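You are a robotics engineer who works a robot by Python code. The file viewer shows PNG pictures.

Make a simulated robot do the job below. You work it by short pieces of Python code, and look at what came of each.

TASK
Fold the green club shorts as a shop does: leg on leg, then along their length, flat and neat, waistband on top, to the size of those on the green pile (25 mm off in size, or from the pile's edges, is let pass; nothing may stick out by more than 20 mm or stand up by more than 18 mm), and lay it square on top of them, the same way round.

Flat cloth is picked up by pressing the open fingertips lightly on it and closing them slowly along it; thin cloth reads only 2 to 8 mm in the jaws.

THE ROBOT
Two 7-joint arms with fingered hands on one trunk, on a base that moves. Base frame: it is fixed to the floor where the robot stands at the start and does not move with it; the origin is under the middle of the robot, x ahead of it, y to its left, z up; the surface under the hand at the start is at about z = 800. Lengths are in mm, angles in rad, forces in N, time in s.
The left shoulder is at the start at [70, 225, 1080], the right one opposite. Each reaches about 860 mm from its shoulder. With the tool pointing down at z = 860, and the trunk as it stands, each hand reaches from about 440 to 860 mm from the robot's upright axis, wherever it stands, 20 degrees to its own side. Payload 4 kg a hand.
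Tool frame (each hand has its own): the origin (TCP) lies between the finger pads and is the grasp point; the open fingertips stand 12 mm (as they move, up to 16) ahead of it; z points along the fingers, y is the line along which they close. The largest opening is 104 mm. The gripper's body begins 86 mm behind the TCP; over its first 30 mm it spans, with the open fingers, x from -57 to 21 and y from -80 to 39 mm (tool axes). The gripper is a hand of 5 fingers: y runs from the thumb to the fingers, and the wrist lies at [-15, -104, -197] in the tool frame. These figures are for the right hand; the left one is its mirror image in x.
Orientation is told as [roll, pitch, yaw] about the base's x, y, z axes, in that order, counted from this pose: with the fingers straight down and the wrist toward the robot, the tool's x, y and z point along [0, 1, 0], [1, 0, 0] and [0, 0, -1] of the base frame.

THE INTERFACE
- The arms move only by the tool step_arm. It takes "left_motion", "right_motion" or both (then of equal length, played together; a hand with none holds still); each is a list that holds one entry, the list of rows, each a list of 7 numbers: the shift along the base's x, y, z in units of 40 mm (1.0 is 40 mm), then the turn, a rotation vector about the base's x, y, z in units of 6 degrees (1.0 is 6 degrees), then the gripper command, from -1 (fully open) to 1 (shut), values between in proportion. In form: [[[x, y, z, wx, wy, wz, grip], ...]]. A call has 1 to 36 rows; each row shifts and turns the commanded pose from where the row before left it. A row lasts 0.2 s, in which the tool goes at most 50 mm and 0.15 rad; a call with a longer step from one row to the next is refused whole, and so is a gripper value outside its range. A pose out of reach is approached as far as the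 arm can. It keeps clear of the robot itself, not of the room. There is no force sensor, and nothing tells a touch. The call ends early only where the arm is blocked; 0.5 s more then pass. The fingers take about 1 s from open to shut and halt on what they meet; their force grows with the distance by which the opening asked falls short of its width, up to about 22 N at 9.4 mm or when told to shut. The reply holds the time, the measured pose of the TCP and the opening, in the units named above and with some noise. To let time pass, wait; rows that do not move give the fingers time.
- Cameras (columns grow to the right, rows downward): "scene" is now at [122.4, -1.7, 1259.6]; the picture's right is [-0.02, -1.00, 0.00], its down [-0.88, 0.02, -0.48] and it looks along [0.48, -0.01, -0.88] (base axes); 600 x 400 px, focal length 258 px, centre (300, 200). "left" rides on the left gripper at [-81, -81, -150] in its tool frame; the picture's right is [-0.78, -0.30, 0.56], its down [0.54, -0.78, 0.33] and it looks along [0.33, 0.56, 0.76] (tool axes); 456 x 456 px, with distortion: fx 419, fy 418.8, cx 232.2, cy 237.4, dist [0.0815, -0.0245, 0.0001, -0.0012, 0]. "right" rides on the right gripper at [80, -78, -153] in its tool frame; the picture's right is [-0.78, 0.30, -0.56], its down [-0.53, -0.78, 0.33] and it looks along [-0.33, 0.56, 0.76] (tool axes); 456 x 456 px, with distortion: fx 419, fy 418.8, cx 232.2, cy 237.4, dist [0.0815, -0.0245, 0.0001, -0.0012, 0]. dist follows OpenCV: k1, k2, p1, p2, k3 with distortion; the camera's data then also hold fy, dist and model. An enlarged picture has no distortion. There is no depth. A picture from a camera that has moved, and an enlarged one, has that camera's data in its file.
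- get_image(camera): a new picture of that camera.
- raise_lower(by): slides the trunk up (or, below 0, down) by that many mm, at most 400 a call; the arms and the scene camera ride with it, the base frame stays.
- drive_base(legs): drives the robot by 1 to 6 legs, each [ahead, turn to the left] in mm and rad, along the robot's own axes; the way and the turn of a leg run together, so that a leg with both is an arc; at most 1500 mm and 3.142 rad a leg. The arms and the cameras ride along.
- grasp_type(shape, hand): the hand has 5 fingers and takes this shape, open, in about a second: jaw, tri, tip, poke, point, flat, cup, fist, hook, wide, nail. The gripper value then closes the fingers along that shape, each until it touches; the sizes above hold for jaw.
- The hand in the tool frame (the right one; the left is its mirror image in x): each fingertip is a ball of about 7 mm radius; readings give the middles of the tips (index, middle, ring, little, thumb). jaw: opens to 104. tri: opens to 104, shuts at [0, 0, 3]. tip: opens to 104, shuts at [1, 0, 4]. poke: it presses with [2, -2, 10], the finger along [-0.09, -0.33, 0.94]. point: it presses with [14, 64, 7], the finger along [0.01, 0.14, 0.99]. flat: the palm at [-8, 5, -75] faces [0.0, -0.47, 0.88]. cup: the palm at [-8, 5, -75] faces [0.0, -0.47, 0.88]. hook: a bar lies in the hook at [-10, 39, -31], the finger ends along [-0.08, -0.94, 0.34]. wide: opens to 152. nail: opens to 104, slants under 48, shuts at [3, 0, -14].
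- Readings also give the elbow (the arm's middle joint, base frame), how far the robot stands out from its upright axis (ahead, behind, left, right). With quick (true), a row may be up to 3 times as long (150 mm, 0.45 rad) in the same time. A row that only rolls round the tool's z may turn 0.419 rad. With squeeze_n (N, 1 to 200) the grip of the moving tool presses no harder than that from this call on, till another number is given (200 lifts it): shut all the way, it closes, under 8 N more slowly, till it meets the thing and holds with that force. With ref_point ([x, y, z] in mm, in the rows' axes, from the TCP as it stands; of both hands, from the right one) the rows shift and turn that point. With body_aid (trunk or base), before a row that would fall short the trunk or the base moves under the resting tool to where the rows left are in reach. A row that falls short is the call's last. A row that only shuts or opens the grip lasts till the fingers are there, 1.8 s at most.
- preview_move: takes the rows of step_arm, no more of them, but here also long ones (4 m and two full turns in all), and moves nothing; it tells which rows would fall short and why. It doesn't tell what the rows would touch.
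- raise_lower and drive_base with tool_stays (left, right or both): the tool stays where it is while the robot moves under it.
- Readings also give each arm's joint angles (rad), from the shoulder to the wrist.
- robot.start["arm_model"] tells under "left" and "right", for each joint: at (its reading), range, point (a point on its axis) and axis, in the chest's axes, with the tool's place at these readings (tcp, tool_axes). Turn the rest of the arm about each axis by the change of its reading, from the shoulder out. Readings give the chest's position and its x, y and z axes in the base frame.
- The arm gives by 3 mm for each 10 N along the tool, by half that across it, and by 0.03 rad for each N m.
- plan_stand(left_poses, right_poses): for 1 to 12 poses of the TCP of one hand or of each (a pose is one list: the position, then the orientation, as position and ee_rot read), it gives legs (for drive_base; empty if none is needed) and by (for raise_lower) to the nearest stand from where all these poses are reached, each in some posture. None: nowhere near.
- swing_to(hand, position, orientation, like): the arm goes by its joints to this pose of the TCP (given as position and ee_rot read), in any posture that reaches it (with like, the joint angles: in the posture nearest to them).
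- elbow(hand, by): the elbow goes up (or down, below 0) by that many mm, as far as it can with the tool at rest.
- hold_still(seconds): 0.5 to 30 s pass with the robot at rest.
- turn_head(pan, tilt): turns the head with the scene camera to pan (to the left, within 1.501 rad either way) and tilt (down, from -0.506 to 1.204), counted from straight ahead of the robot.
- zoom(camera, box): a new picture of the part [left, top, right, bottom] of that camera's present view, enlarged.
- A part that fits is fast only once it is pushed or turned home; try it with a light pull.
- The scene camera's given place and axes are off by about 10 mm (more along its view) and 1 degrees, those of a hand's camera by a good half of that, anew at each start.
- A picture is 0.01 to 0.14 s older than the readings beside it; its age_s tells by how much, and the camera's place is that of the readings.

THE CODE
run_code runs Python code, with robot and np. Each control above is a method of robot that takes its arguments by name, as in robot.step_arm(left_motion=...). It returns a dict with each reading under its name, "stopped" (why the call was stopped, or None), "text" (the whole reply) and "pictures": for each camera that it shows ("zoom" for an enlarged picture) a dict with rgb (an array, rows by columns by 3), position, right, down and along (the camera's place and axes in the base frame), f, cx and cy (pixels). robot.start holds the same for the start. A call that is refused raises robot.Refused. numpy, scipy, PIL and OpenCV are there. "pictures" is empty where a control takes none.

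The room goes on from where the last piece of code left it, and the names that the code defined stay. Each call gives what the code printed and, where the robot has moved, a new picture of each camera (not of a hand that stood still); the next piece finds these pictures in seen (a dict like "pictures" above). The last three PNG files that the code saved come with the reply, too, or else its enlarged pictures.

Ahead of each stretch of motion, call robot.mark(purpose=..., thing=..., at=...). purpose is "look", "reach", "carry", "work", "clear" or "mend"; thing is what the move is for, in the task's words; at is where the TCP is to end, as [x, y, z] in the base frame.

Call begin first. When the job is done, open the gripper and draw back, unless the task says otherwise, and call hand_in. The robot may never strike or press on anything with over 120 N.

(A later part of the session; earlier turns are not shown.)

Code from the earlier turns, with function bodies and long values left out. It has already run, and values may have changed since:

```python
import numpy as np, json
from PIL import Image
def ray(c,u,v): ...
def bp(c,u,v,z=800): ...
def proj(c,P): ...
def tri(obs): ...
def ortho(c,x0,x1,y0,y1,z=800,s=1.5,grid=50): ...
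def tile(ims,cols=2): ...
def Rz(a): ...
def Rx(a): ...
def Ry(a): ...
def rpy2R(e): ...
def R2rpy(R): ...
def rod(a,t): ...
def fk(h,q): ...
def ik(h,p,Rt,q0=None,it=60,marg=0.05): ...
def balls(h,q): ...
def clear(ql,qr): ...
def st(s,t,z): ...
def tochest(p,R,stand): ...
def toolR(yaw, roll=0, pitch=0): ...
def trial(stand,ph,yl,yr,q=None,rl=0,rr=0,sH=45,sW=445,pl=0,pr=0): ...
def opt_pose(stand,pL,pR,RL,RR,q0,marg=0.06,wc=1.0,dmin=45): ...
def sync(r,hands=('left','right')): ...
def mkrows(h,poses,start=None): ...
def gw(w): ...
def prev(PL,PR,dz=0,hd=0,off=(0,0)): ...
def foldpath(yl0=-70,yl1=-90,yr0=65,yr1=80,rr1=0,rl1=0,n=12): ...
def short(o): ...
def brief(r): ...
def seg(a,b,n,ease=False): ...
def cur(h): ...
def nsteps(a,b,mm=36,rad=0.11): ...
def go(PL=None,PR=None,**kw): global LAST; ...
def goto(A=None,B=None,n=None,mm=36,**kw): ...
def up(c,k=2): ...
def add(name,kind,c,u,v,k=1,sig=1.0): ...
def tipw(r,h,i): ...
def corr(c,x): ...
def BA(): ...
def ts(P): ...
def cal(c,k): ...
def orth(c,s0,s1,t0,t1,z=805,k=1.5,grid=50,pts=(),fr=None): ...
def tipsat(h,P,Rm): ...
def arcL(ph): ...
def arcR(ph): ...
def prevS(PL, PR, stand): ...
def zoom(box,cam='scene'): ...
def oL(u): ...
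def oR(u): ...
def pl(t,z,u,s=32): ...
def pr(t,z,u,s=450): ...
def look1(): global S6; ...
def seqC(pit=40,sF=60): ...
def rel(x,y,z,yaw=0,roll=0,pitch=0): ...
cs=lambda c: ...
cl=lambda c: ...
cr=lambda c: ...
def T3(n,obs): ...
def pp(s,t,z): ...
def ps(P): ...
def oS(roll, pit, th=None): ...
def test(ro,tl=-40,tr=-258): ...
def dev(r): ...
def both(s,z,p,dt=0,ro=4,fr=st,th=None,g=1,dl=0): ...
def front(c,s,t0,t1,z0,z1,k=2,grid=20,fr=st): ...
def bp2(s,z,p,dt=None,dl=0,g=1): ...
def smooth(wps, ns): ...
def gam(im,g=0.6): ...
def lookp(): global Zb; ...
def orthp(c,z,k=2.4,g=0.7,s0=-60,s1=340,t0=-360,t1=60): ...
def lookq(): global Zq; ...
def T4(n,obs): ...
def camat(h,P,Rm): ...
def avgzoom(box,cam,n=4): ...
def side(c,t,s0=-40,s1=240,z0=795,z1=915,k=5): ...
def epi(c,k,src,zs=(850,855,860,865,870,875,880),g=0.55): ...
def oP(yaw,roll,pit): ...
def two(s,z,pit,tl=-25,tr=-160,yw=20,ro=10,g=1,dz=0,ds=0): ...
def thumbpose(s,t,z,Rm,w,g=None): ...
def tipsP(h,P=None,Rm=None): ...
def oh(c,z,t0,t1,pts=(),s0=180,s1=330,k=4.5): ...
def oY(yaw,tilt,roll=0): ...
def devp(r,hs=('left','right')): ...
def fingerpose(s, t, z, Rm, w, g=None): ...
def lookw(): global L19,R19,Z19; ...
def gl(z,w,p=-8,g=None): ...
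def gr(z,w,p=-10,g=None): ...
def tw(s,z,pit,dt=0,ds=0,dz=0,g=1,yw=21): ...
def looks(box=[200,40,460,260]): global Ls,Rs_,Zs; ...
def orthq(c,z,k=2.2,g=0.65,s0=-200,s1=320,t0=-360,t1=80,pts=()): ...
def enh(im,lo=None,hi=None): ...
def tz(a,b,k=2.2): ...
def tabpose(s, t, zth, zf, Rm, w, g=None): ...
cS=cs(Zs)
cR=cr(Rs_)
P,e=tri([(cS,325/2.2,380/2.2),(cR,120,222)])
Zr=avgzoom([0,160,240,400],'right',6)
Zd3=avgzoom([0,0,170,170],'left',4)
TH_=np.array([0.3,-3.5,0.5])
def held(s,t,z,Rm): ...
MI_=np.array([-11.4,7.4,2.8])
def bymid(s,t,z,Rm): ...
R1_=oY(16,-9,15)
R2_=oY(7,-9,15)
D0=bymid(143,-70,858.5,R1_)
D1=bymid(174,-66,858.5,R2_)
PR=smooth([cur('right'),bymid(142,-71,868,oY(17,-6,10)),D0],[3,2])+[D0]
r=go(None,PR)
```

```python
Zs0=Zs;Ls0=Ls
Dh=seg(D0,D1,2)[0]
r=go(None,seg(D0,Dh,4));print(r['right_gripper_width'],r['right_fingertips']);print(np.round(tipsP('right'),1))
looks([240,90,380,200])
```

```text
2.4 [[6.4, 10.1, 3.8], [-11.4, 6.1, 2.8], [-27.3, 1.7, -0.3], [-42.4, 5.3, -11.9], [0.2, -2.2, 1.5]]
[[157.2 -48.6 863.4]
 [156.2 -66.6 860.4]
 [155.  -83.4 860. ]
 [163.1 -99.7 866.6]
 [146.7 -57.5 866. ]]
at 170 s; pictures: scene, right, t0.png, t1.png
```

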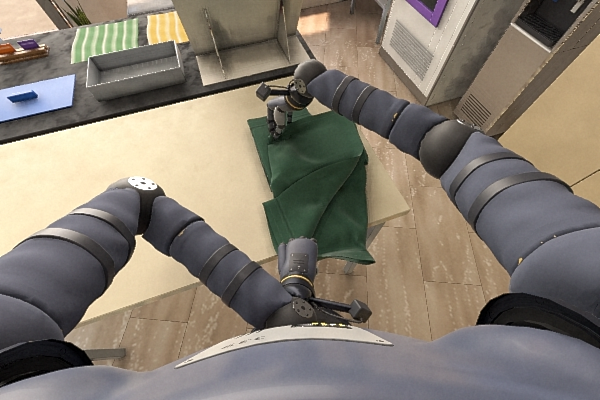

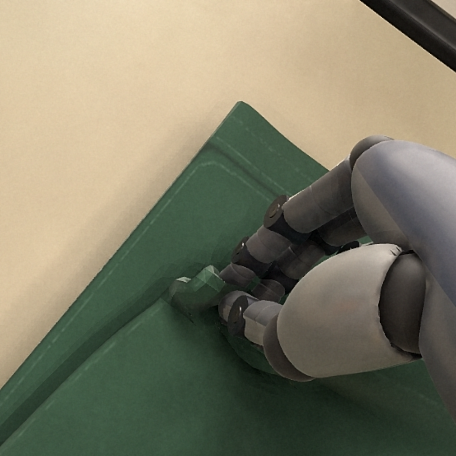

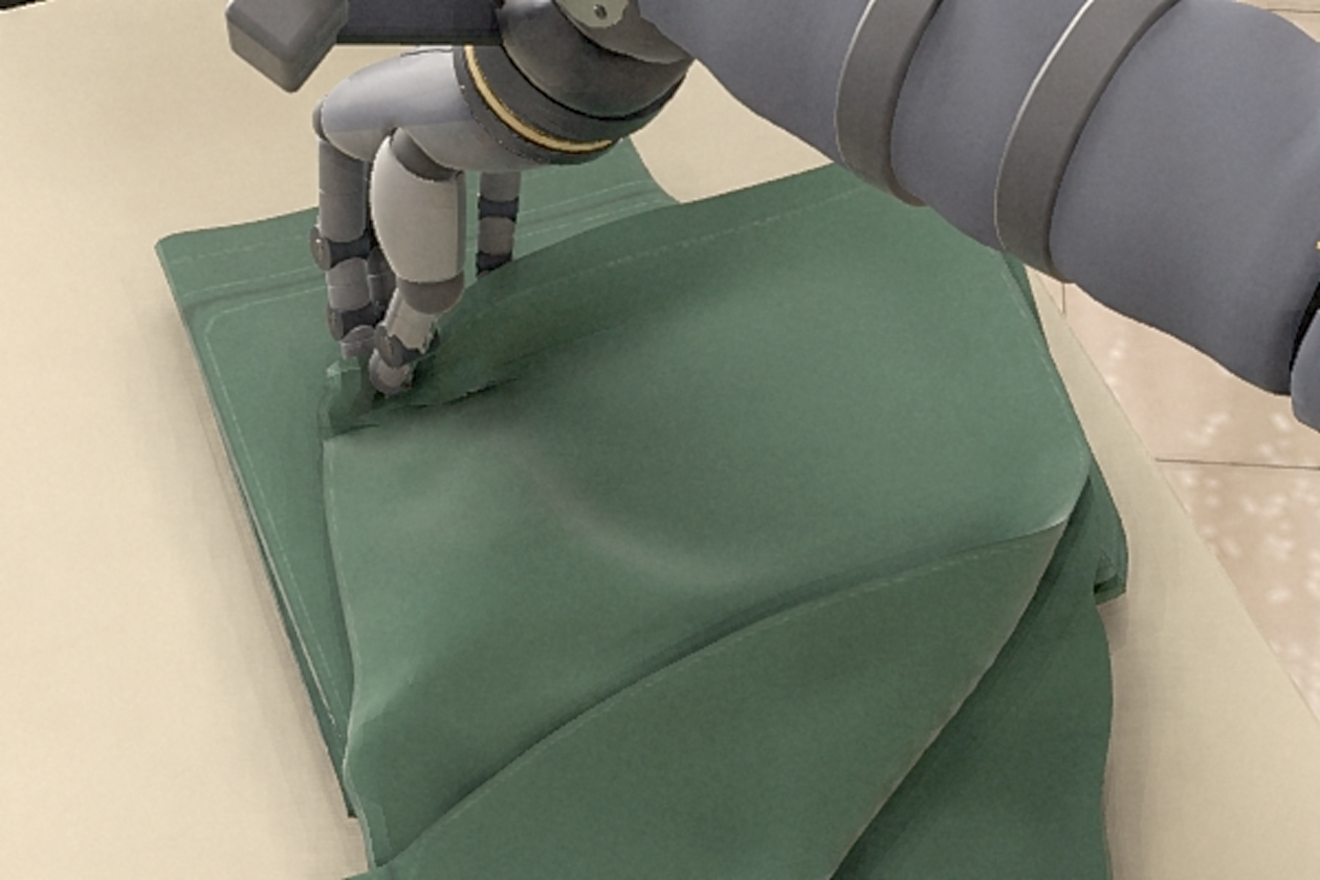

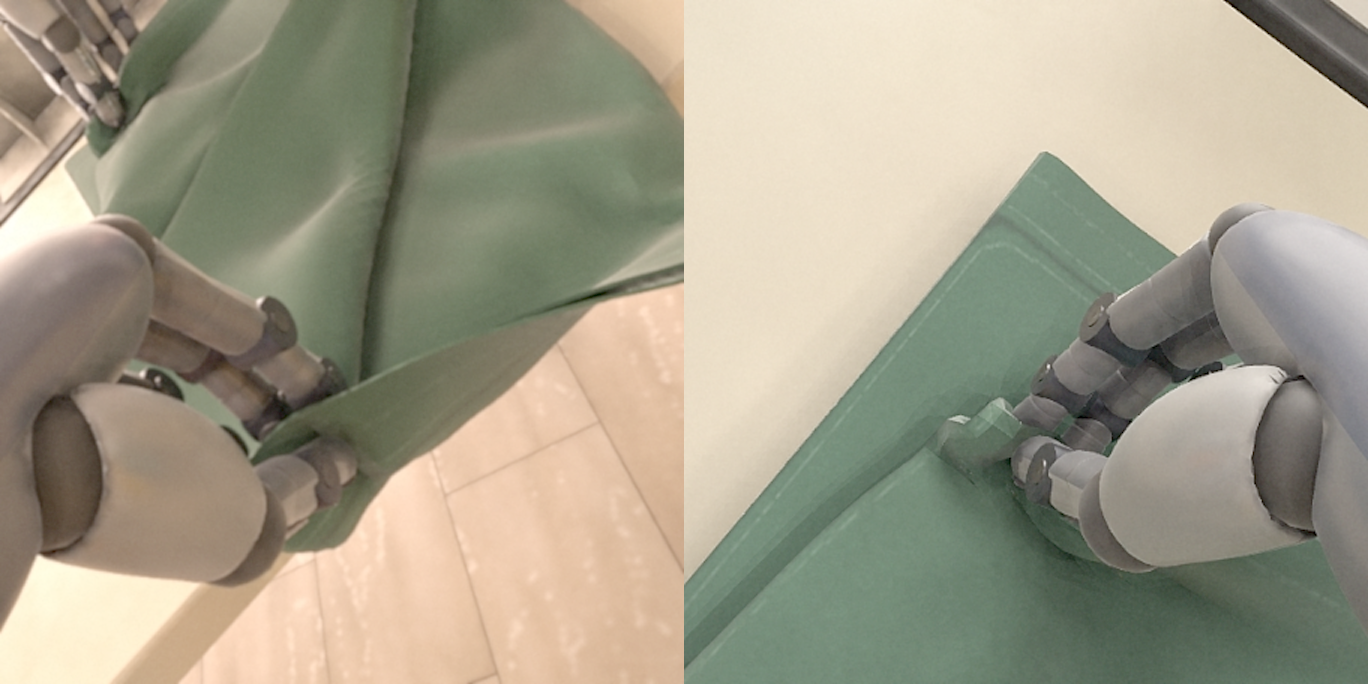

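```python
dz=np.array([0,0,-2.8])
Dh2=(Dh[0]+dz,Dh[1],1.0);D12=(D1[0]+dz,D1[1],1.0)
r=go(None,[Dh2,Dh2]+seg(Dh2,D12,5));print(r['right_gripper_width'],r['right_fingertips']);print(np.round(tipsP('right'),1));print(np.round(tipsP('right',D12[0],D12[1]),1))
looks([240,90,380,200])
Zr=avgzoom([100,180,300,380],'right',6);Image.fromarray(enh(up(Zr,2))).save('t2.png')
```

```text
2.4 [[6.4, 10.1, 3.8], [-11.4, 6.1, 2.8], [-27.6, 0.4, -1.1], [-42.4, 5.3, -11.9], [0.2, -2.2, 1.5]]
[[174.2 -46.5 861.5]
 [171.9 -64.3 858.6]
 [168.4 -81.6 859.1]
 [176.4 -97.8 864.9]
 [163.1 -54.5 864.1]]
[[175.1 -48.3 858.9]
 [172.7 -66.2 855.9]
 [169.1 -83.4 856.4]
 [177.  -99.6 862.1]
 [163.9 -56.3 861.4]]
at 172 s; pictures: scene, right, t0.png, t1.png, t2.png
```

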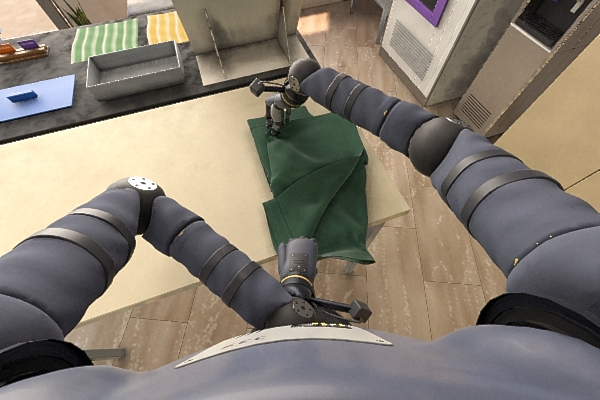

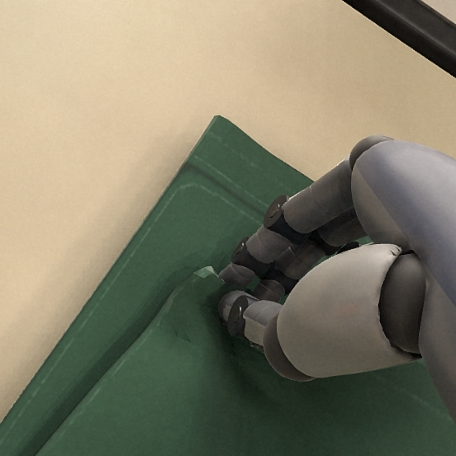

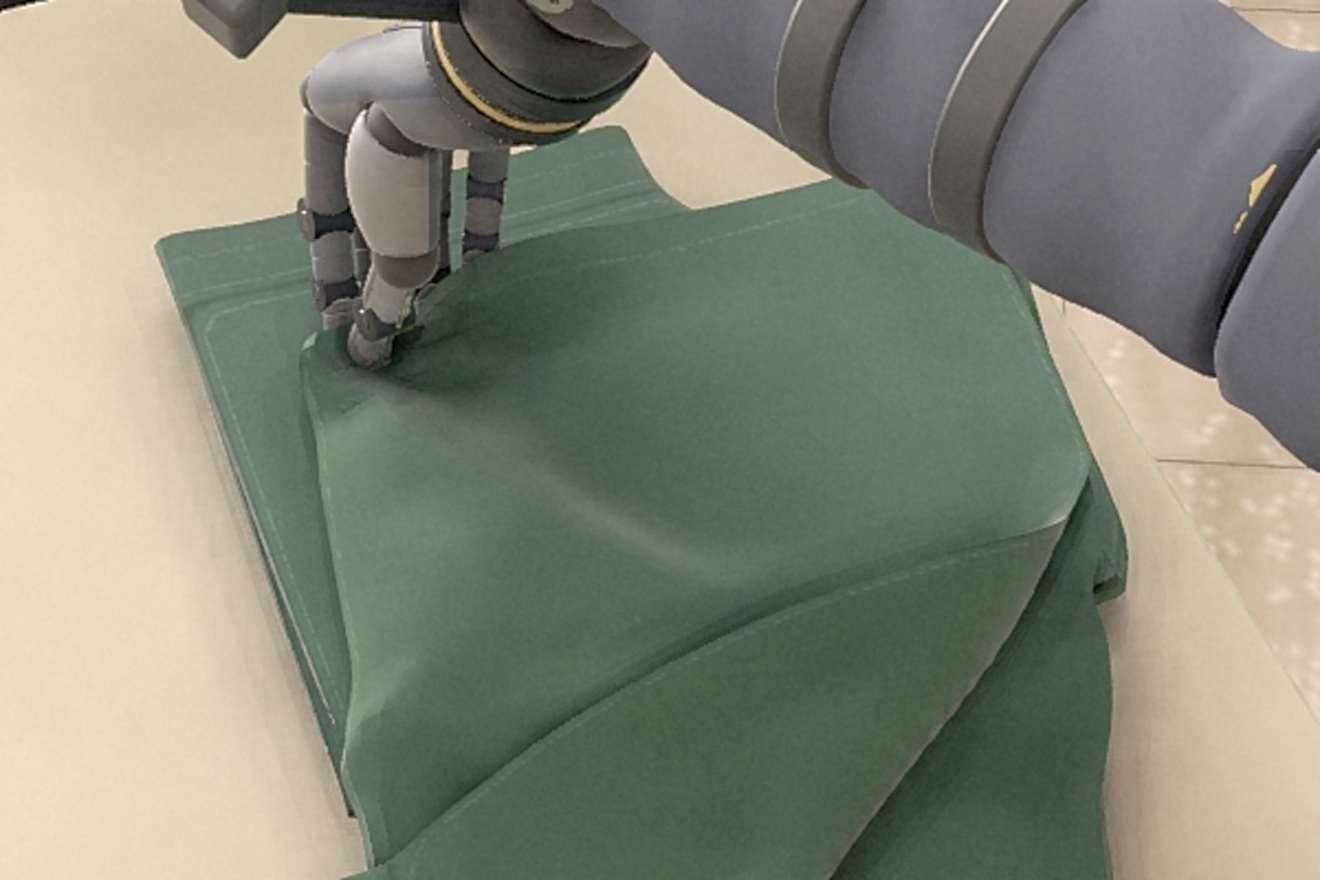

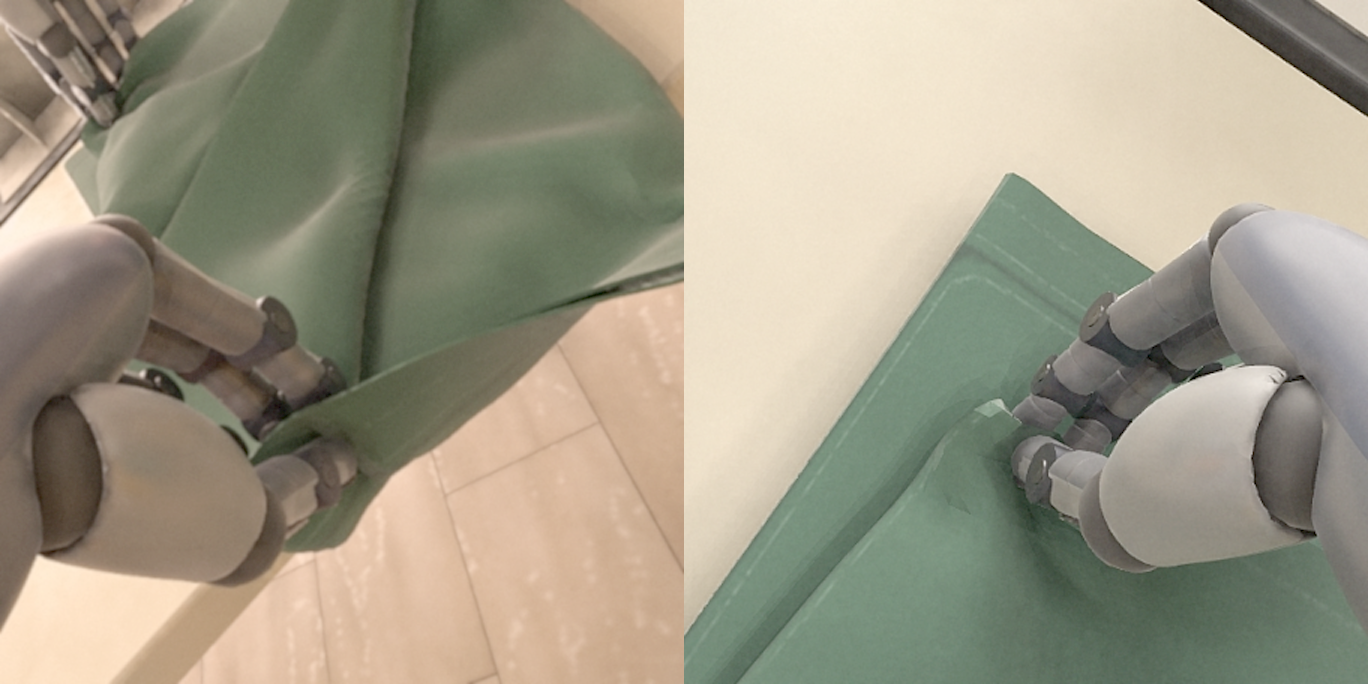

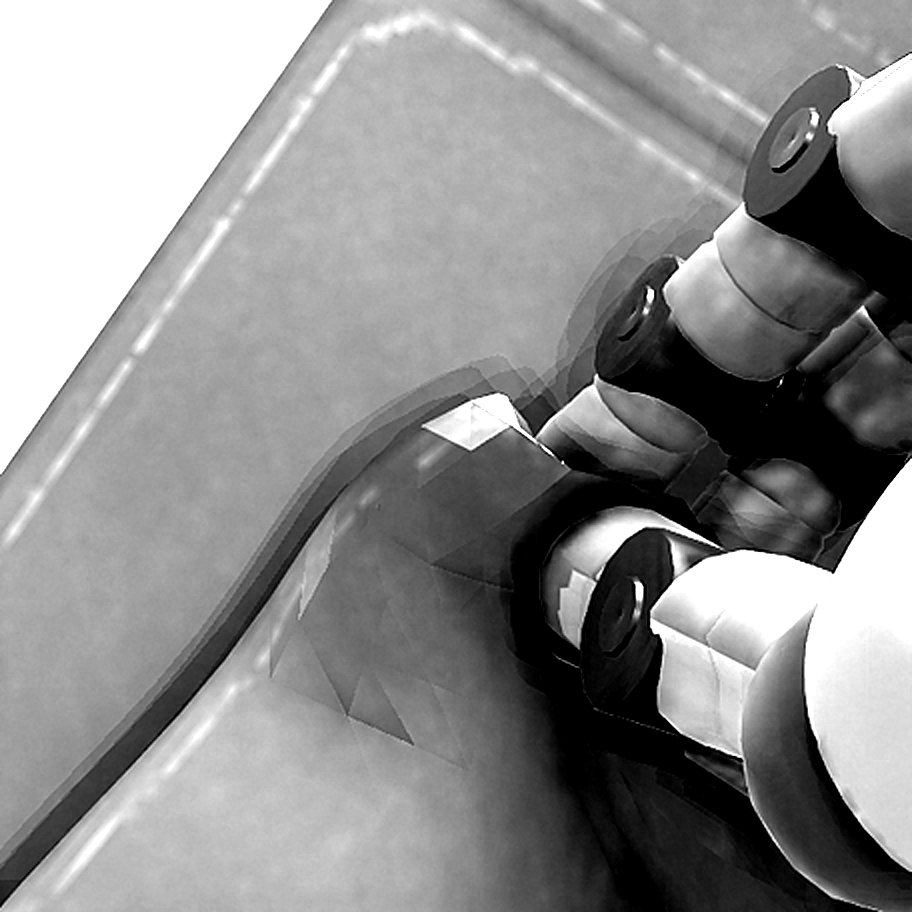

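```python
TH_=np.array([0.2,-2.2,1.5])
Rb=oY(10,-3,0)
B0=held(161,-57,864,Rb);B1=held(129,-64,863.3,oY(13,-3,-1))
PR=seg(cur('right'),B0,4)+seg(B0,B1,7,True)
r=go(None,PR);print(r['right_gripper_width'],r['right_fingertips']);print(np.round(tipsP('right'),1));print(np.round(tipsP('right',B1[0],B1[1]),1))
looks([240,90,380,200])
```

```text
2.4 [[6.4, 10.1, 3.8], [-10.8, 7.3, 3.3], [-27.7, 2.6, -0.4], [-42.4, 5.3, -11.9], [0.2, -2.2, 1.5]]
[[ 139.9  -54.4  860.5]
 [ 141.1  -71.8  861.5]
 [ 140.5  -89.2  865.7]
 [ 146.9 -102.6  877.3]
 [ 129.5  -63.2  863.5]]
[[ 139.5  -55.3  860.3]
 [ 140.6  -72.6  861.2]
 [ 140.1  -90.   865.4]
 [ 146.5 -103.4  877. ]
 [ 129.   -64.   863.3]]
at 174 s; pictures: scene, right, t0.png, t1.png
```

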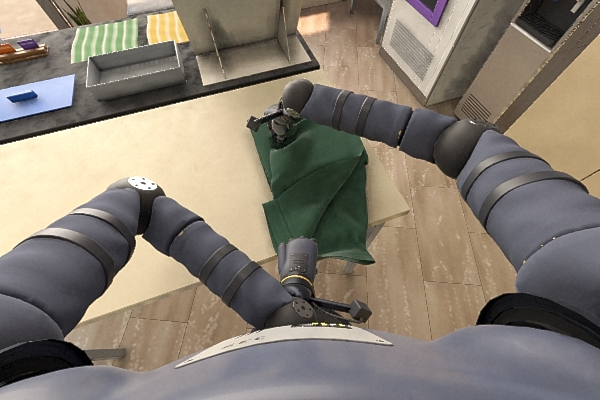

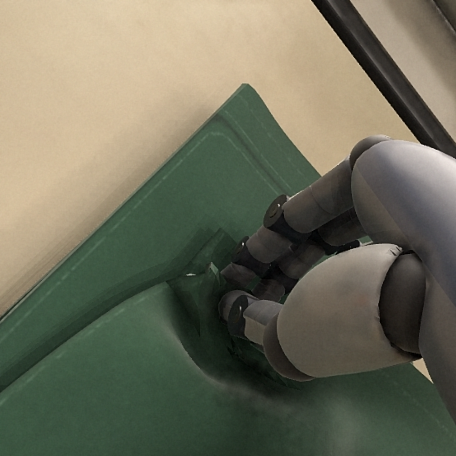

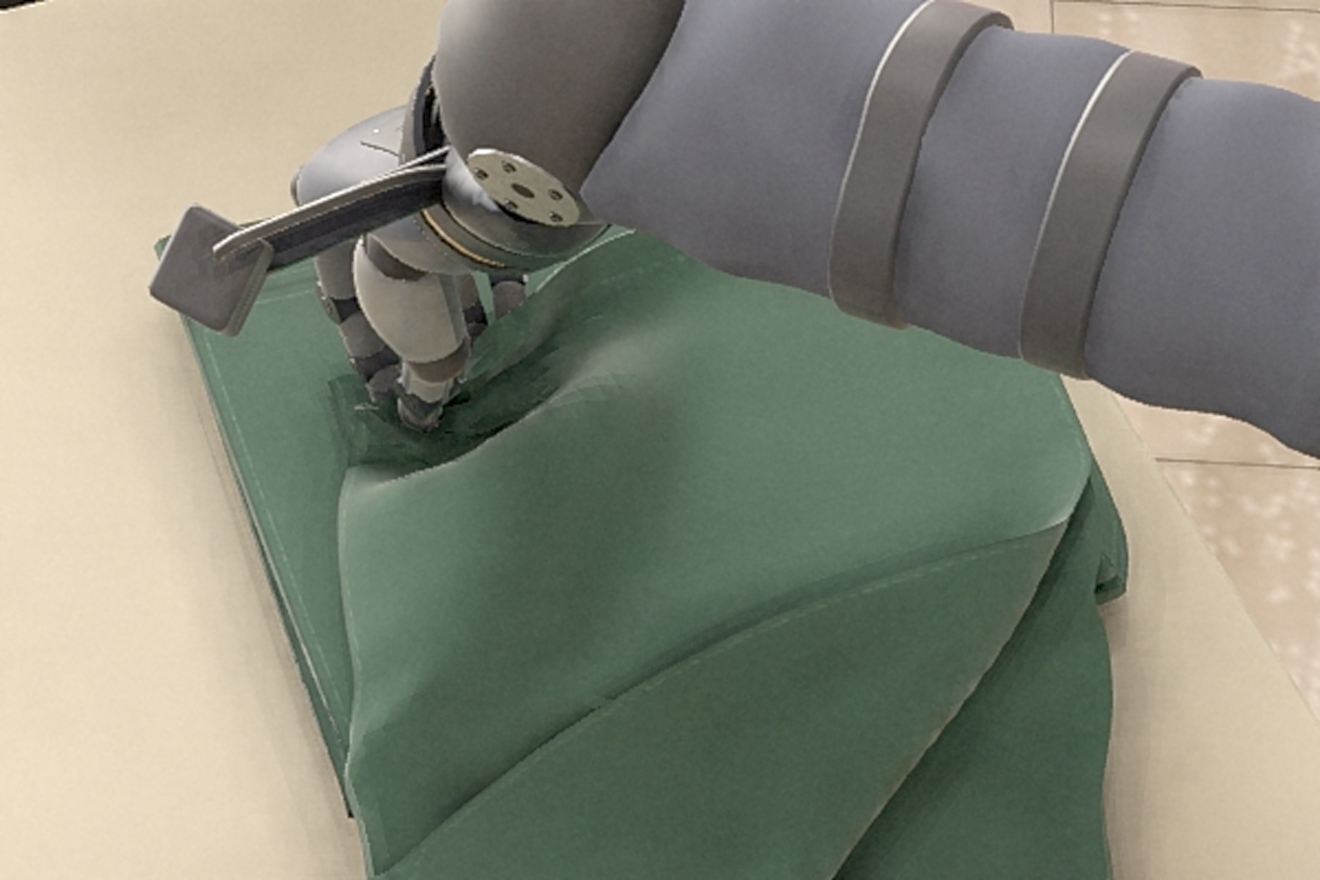

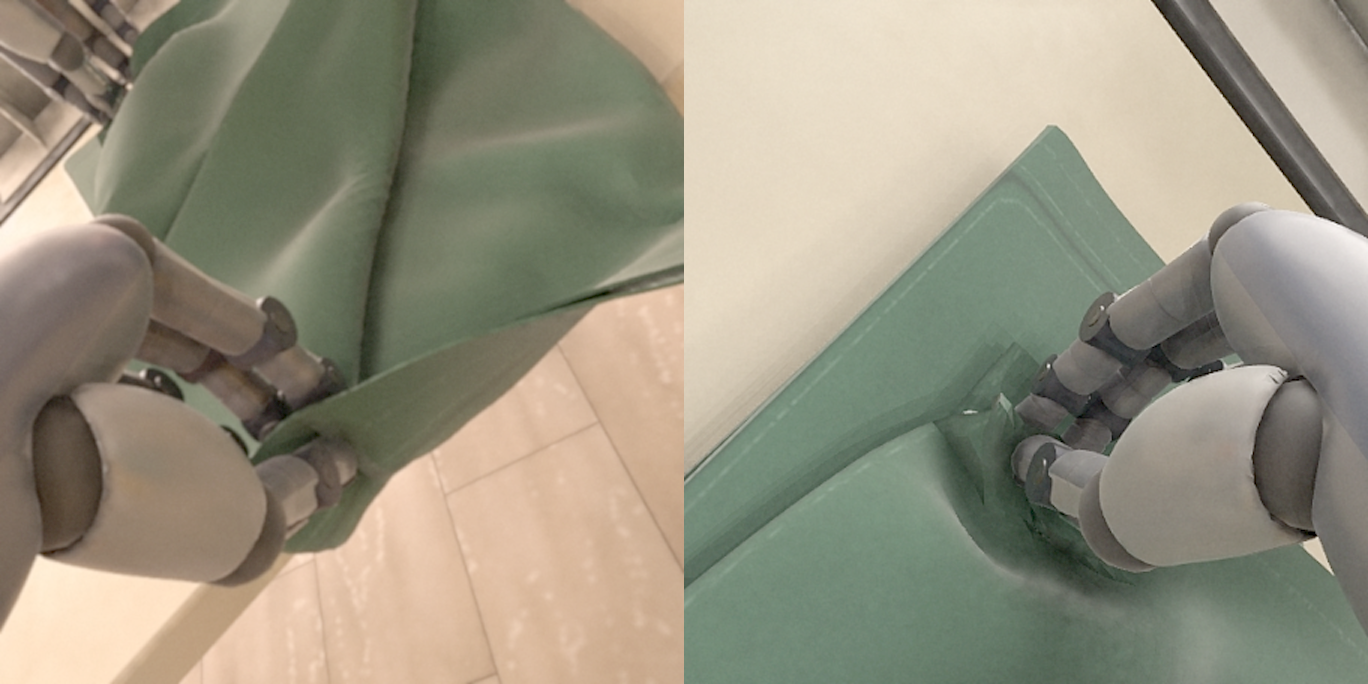

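```python
Ro=oY(12,1,-2);RA=oY(12,-3.2,-2)
PR=[held(129,-64,860.5,oY(13,-1,-1))]+[tabpose(128,-64,859,800,Ro,w) for w in (6,13,20,27,34,41,48)]+[tabpose(128,-64,859,800,Ro,48),tabpose(128,-64,858.3,800,oY(12,-1.5,-2),48)]+[tabpose(128,-64,858.0,800,RA,48)]*2
r=go(None,PR);print(r['right_gripper_width'],r['right_fingertips']);print(np.round(tipsP('right'),1));print(np.round(tipsP('right',PR[-1][0],PR[-1][1]),1))
Za=avgzoom([252,108,327,158],'scene',4);Zb=avgzoom([130,190,340,400],'right',4)
Image.fromarray(gam(up(Za,1.5),0.5)).save('t0.png');Image.fromarray(gam(up(Zb,2),0.5)).save('t1.png')
```

```text
49.5 [[5.9, 31.2, 3.9], [-11.1, 30.8, 3.4], [-26.3, 30.4, -0.1], [-43.1, 33.6, -11.8], [0.1, -34.3, 2.5]]
[[187.1 -44.1 856. ]
 [190.3 -60.8 857.1]
 [193.2 -75.5 861.3]
 [200.4 -90.7 873.4]
 [124.4 -63.3 861. ]]
[[187.4 -45.4 853. ]
 [190.6 -62.1 854.1]
 [193.6 -76.8 858.2]
 [200.8 -92.  870.3]
 [124.8 -64.6 858.3]]
at 177 s; pictures: scene, right, t0.png, t1.png
```

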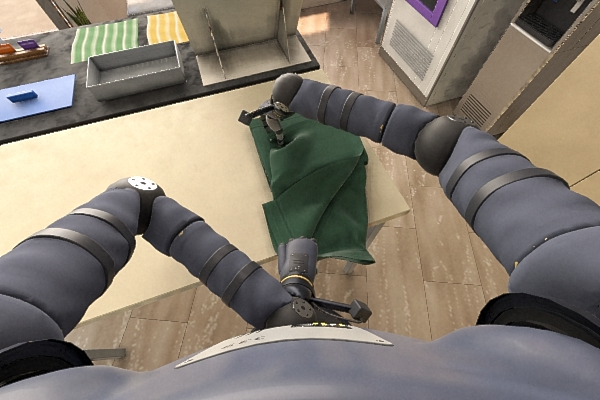

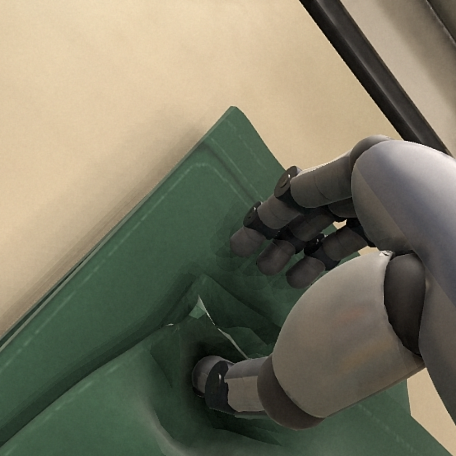

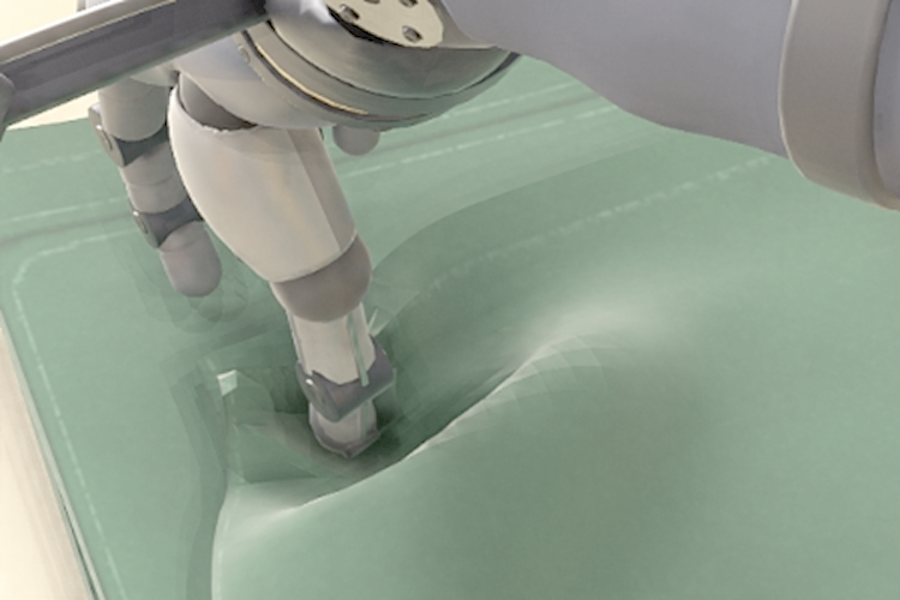

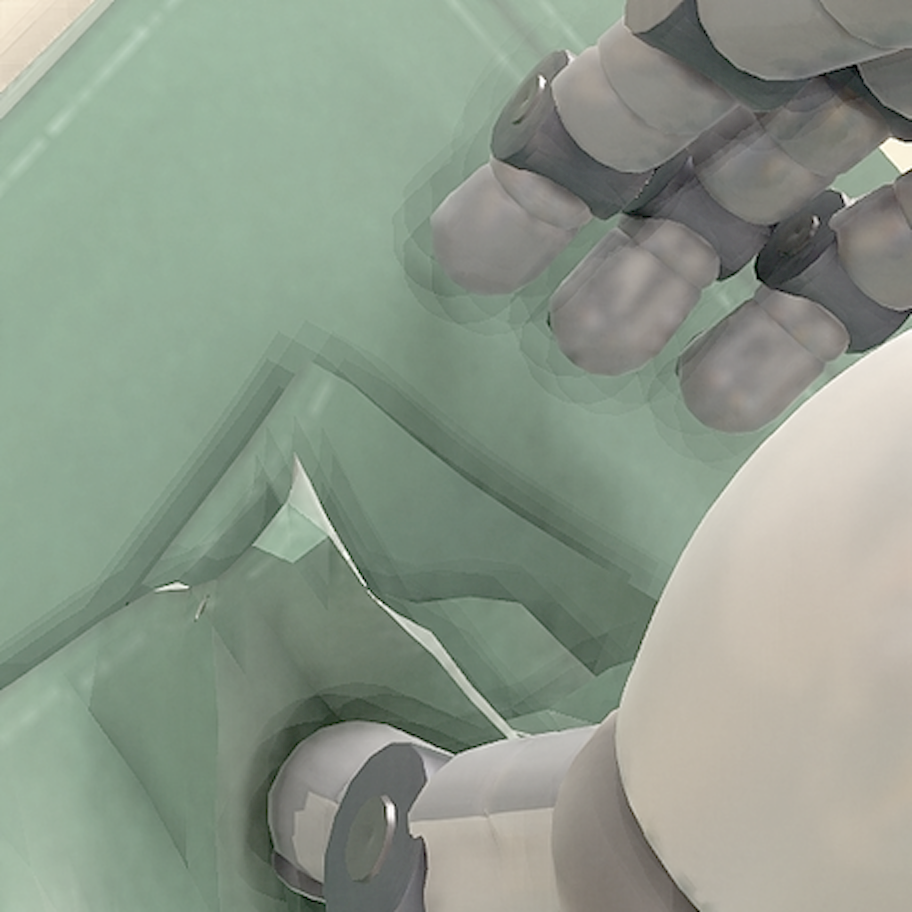

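```python
PR=[tabpose(127,-64,858.0,800,RA,w) for w in (43,38,33,28,23,18,13,8)]+[tabpose(127,-64,858.5,800,RA,6,1.0)]*3
r=go(None,PR,squeeze_n=10);print(r['right_gripper_width'],r['right_fingertips']);print(np.round(tipsP('right'),1))
Za=avgzoom([252,108,327,158],'scene',4);Zb=avgzoom([130,190,340,400],'right',4)
Image.fromarray(gam(up(Za,1.5),0.5)).save('t0.png');Image.fromarray(gam(up(Zb,2),0.5)).save('t1.png')
```

```text
13.8 [[6.7, 12.1, 2.9], [-11.4, 13.1, 3.2], [-26.5, 10.0, 0.4], [-43.1, 12.1, -12.4], [1.0, -5.6, 0.1]]
[[ 147.5  -52.3  857.9]
 [ 152.2  -69.8  858.3]
 [ 152.5  -85.   861.8]
 [ 158.6 -100.2  875.2]
 [ 131.5  -61.4  861.9]]
at 180 s; pictures: scene, right, t0.png, t1.png
```

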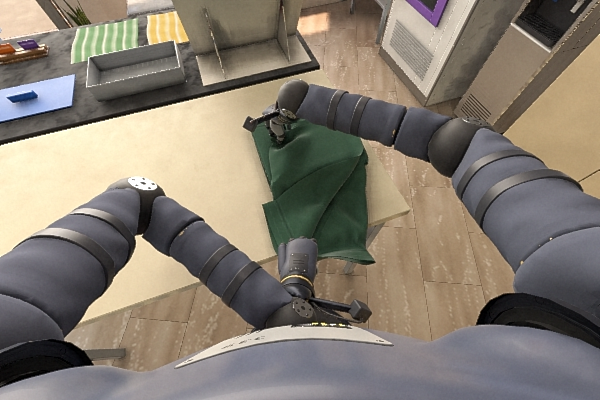

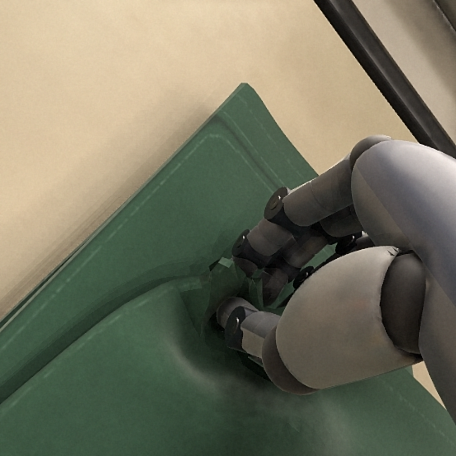

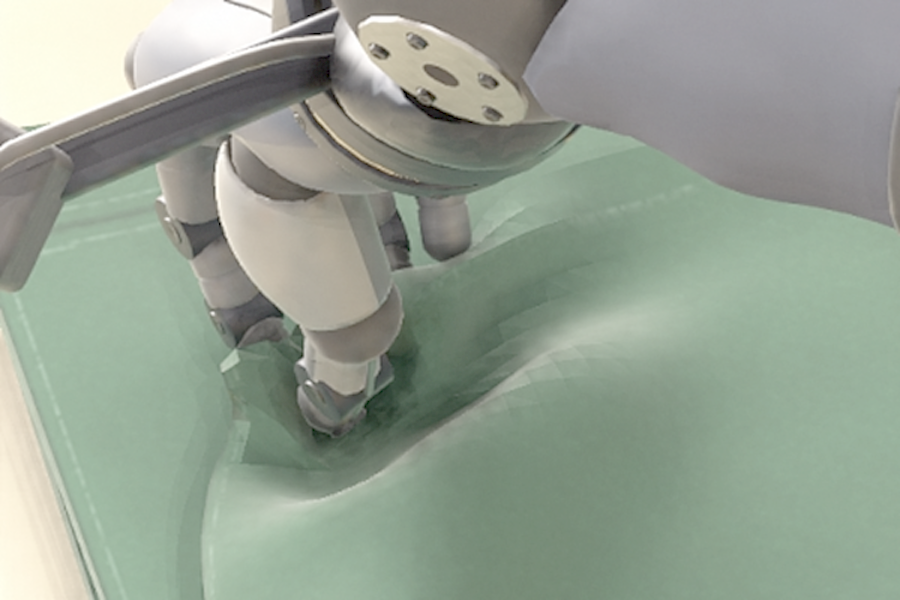

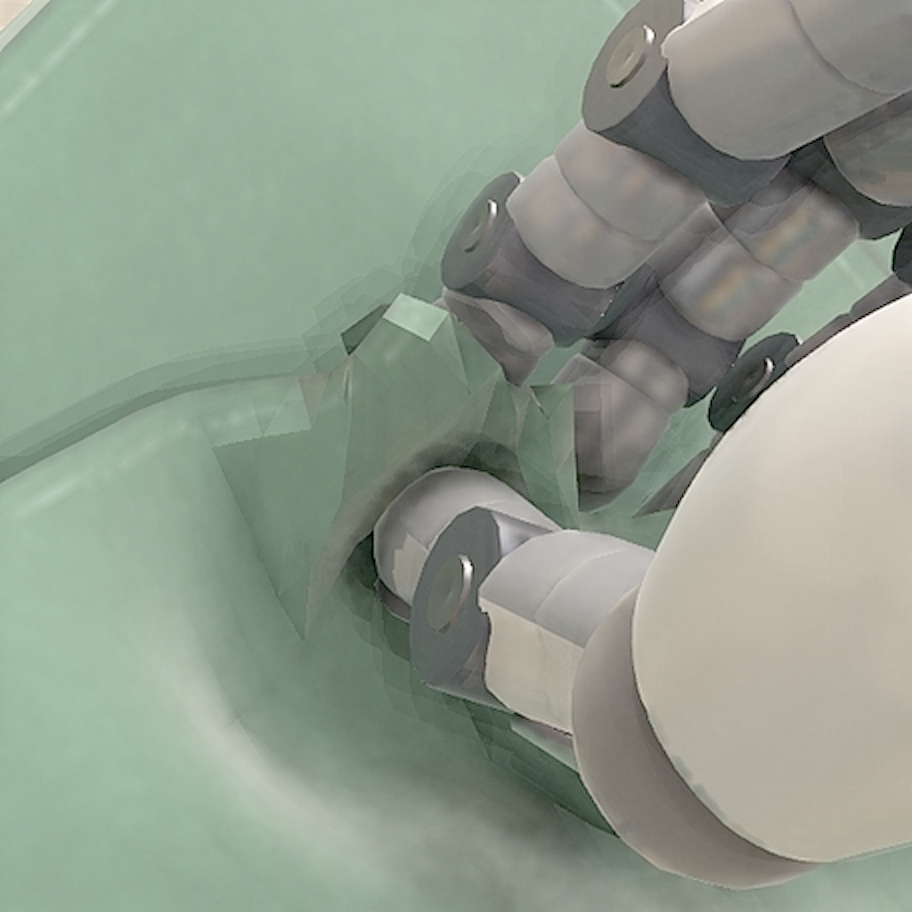

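```python
TH_=np.array([1.0,-5.6,0.1])
W=[cur('right'),held(134,-61,872,oY(12,0,-1)),held(164,-57,872,oY(6,4,0))]
r=go(None,smooth(W,[3,6]));print(r['right_gripper_width'],r['right_fingertips']);print(np.round(tipsP('right'),1))
looks([240,90,380,200])
Zd4=avgzoom([0,0,170,170],'left',4);Image.fromarray(gam(up(Zd4,2),0.55)).save('t2.png')
```

```text
6.6 [[5.5, 8.8, 4.2], [-10.1, 8.3, 3.2], [-26.2, 4.5, 0.2], [-41.9, 6.3, -12.7], [0.7, -6.2, 0.9]]
[[178.3 -50.3 868.4]
 [179.4 -65.9 869.4]
 [177.1 -82.3 872.3]
 [179.6 -97.8 885.4]
 [163.7 -56.7 870.7]]
at 183 s; pictures: scene, right, t0.png, t1.png, t2.png
```

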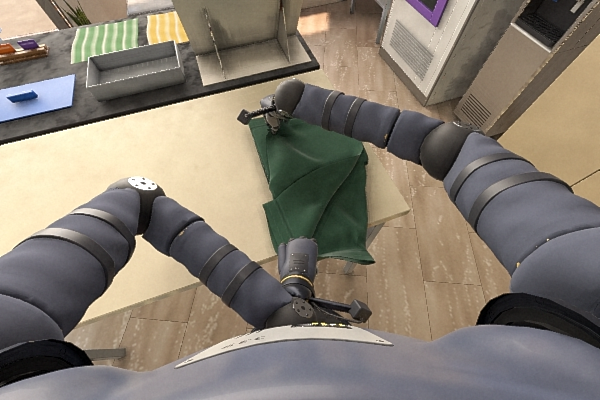

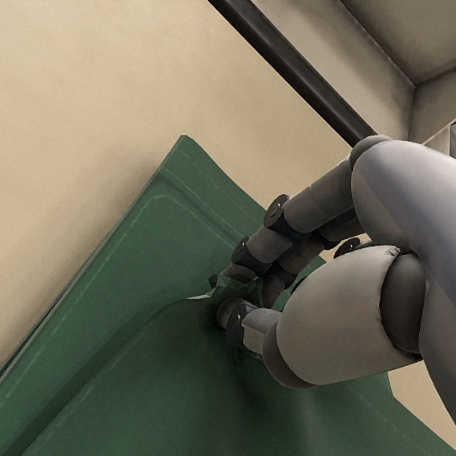

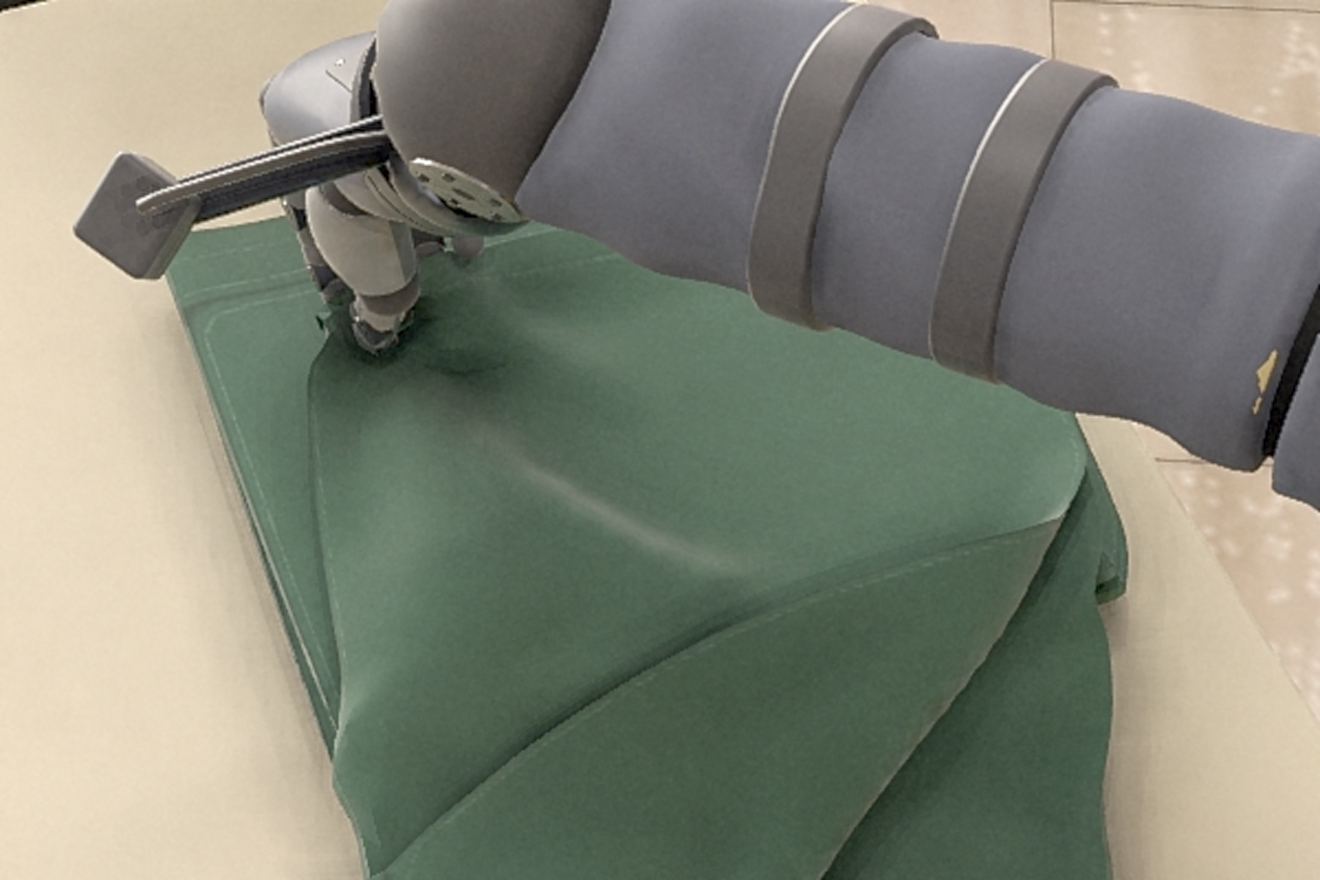

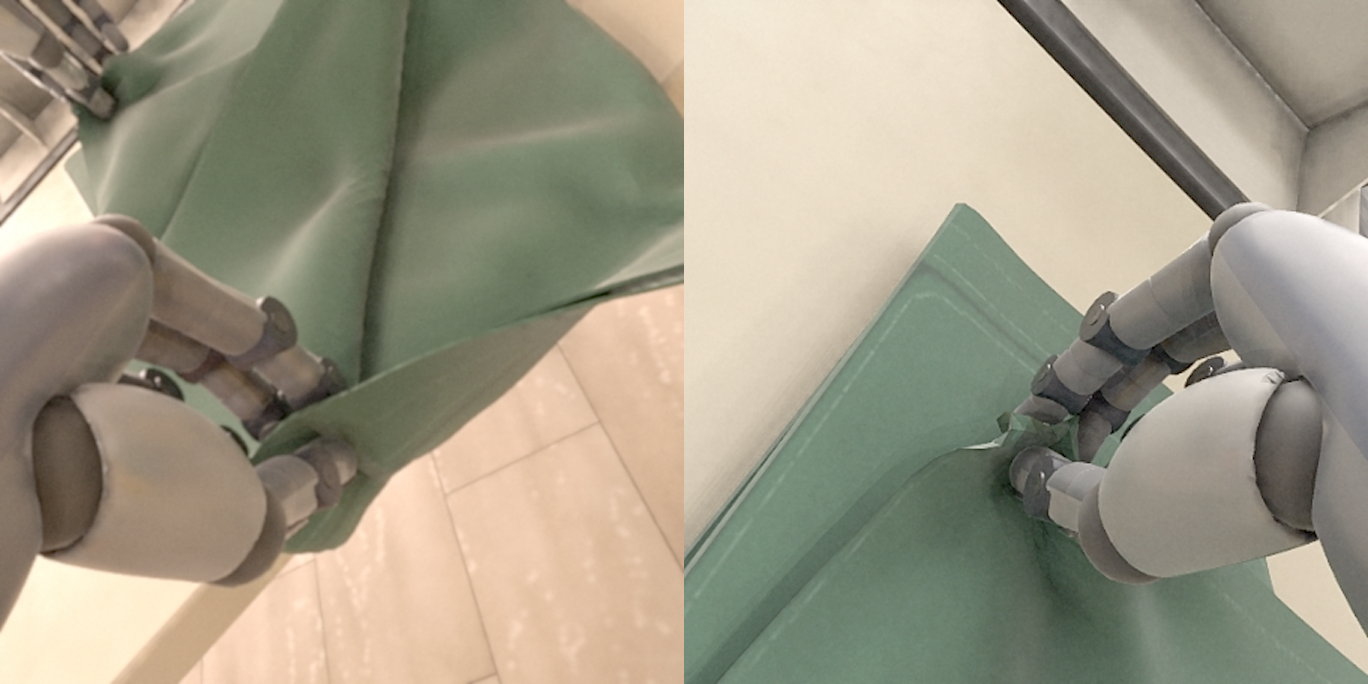

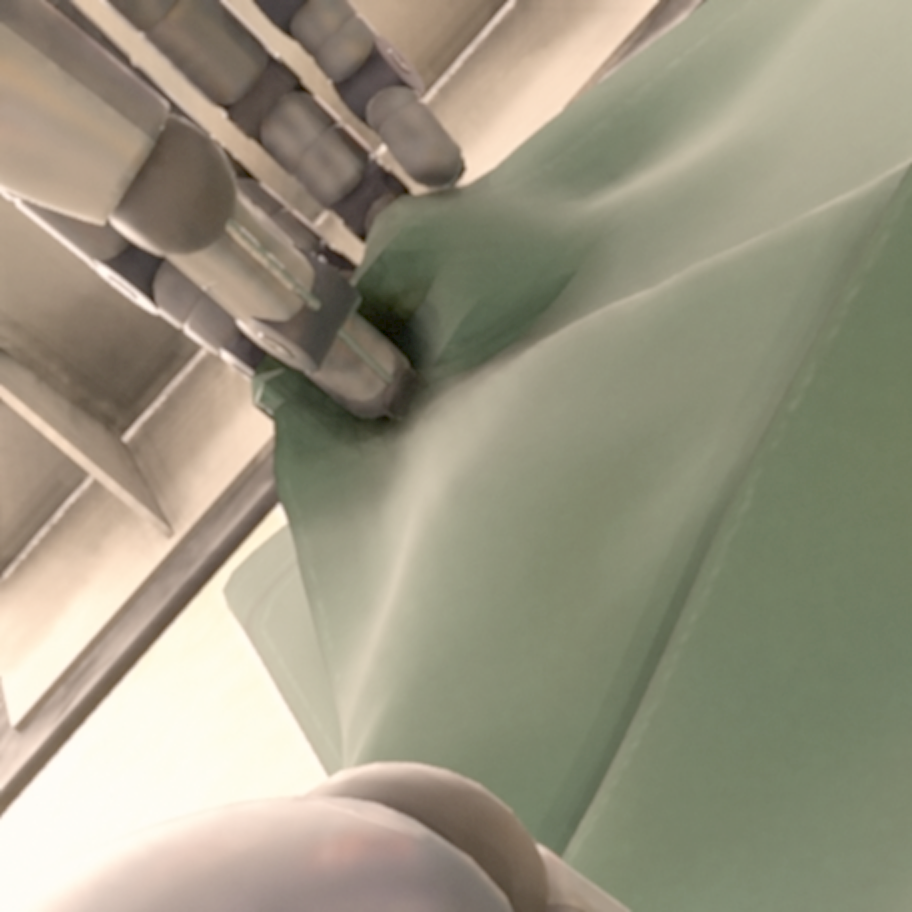

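```python
Ro=oY(6,1,-1)
PR=seg(cur('right'),held(164,-57,862,Ro),3)+[tabpose(164,-57,861,800,Ro,w) for w in (12,20,28,36,44)]+[tabpose(164,-57,861,800,Ro,44)]
r=go(None,PR);print(r['right_gripper_width'],r['right_fingertips']);print(np.round(tipsP('right'),1))
Zc3=avgzoom([250,110,370,200],'scene',4);Zd3=avgzoom([0,0,170,170],'left',4);Ze3=avgzoom([100,200,340,440],'right',4)
Image.fromarray(enh(up(Zc3,2.2))).save('t0.png');Image.fromarray(gam(up(Zd3,2),0.55)).save('t1.png');Image.fromarray(gam(up(Ze3,2),0.5)).save('t2.png')
```

```text
48.3 [[6.1, 28.7, 4.3], [-10.8, 29.2, 4.2], [-27.2, 30.8, -0.2], [-41.8, 30.5, -11.7], [-0.3, -37.5, 1.9]]
[[221.  -44.5 860.3]
 [223.2 -61.2 860.8]
 [226.4 -77.3 865.6]
 [227.4 -91.6 877.4]
 [155.8 -57.7 861.8]]
at 185 s; pictures: scene, right, t0.png, t1.png, t2.png
```

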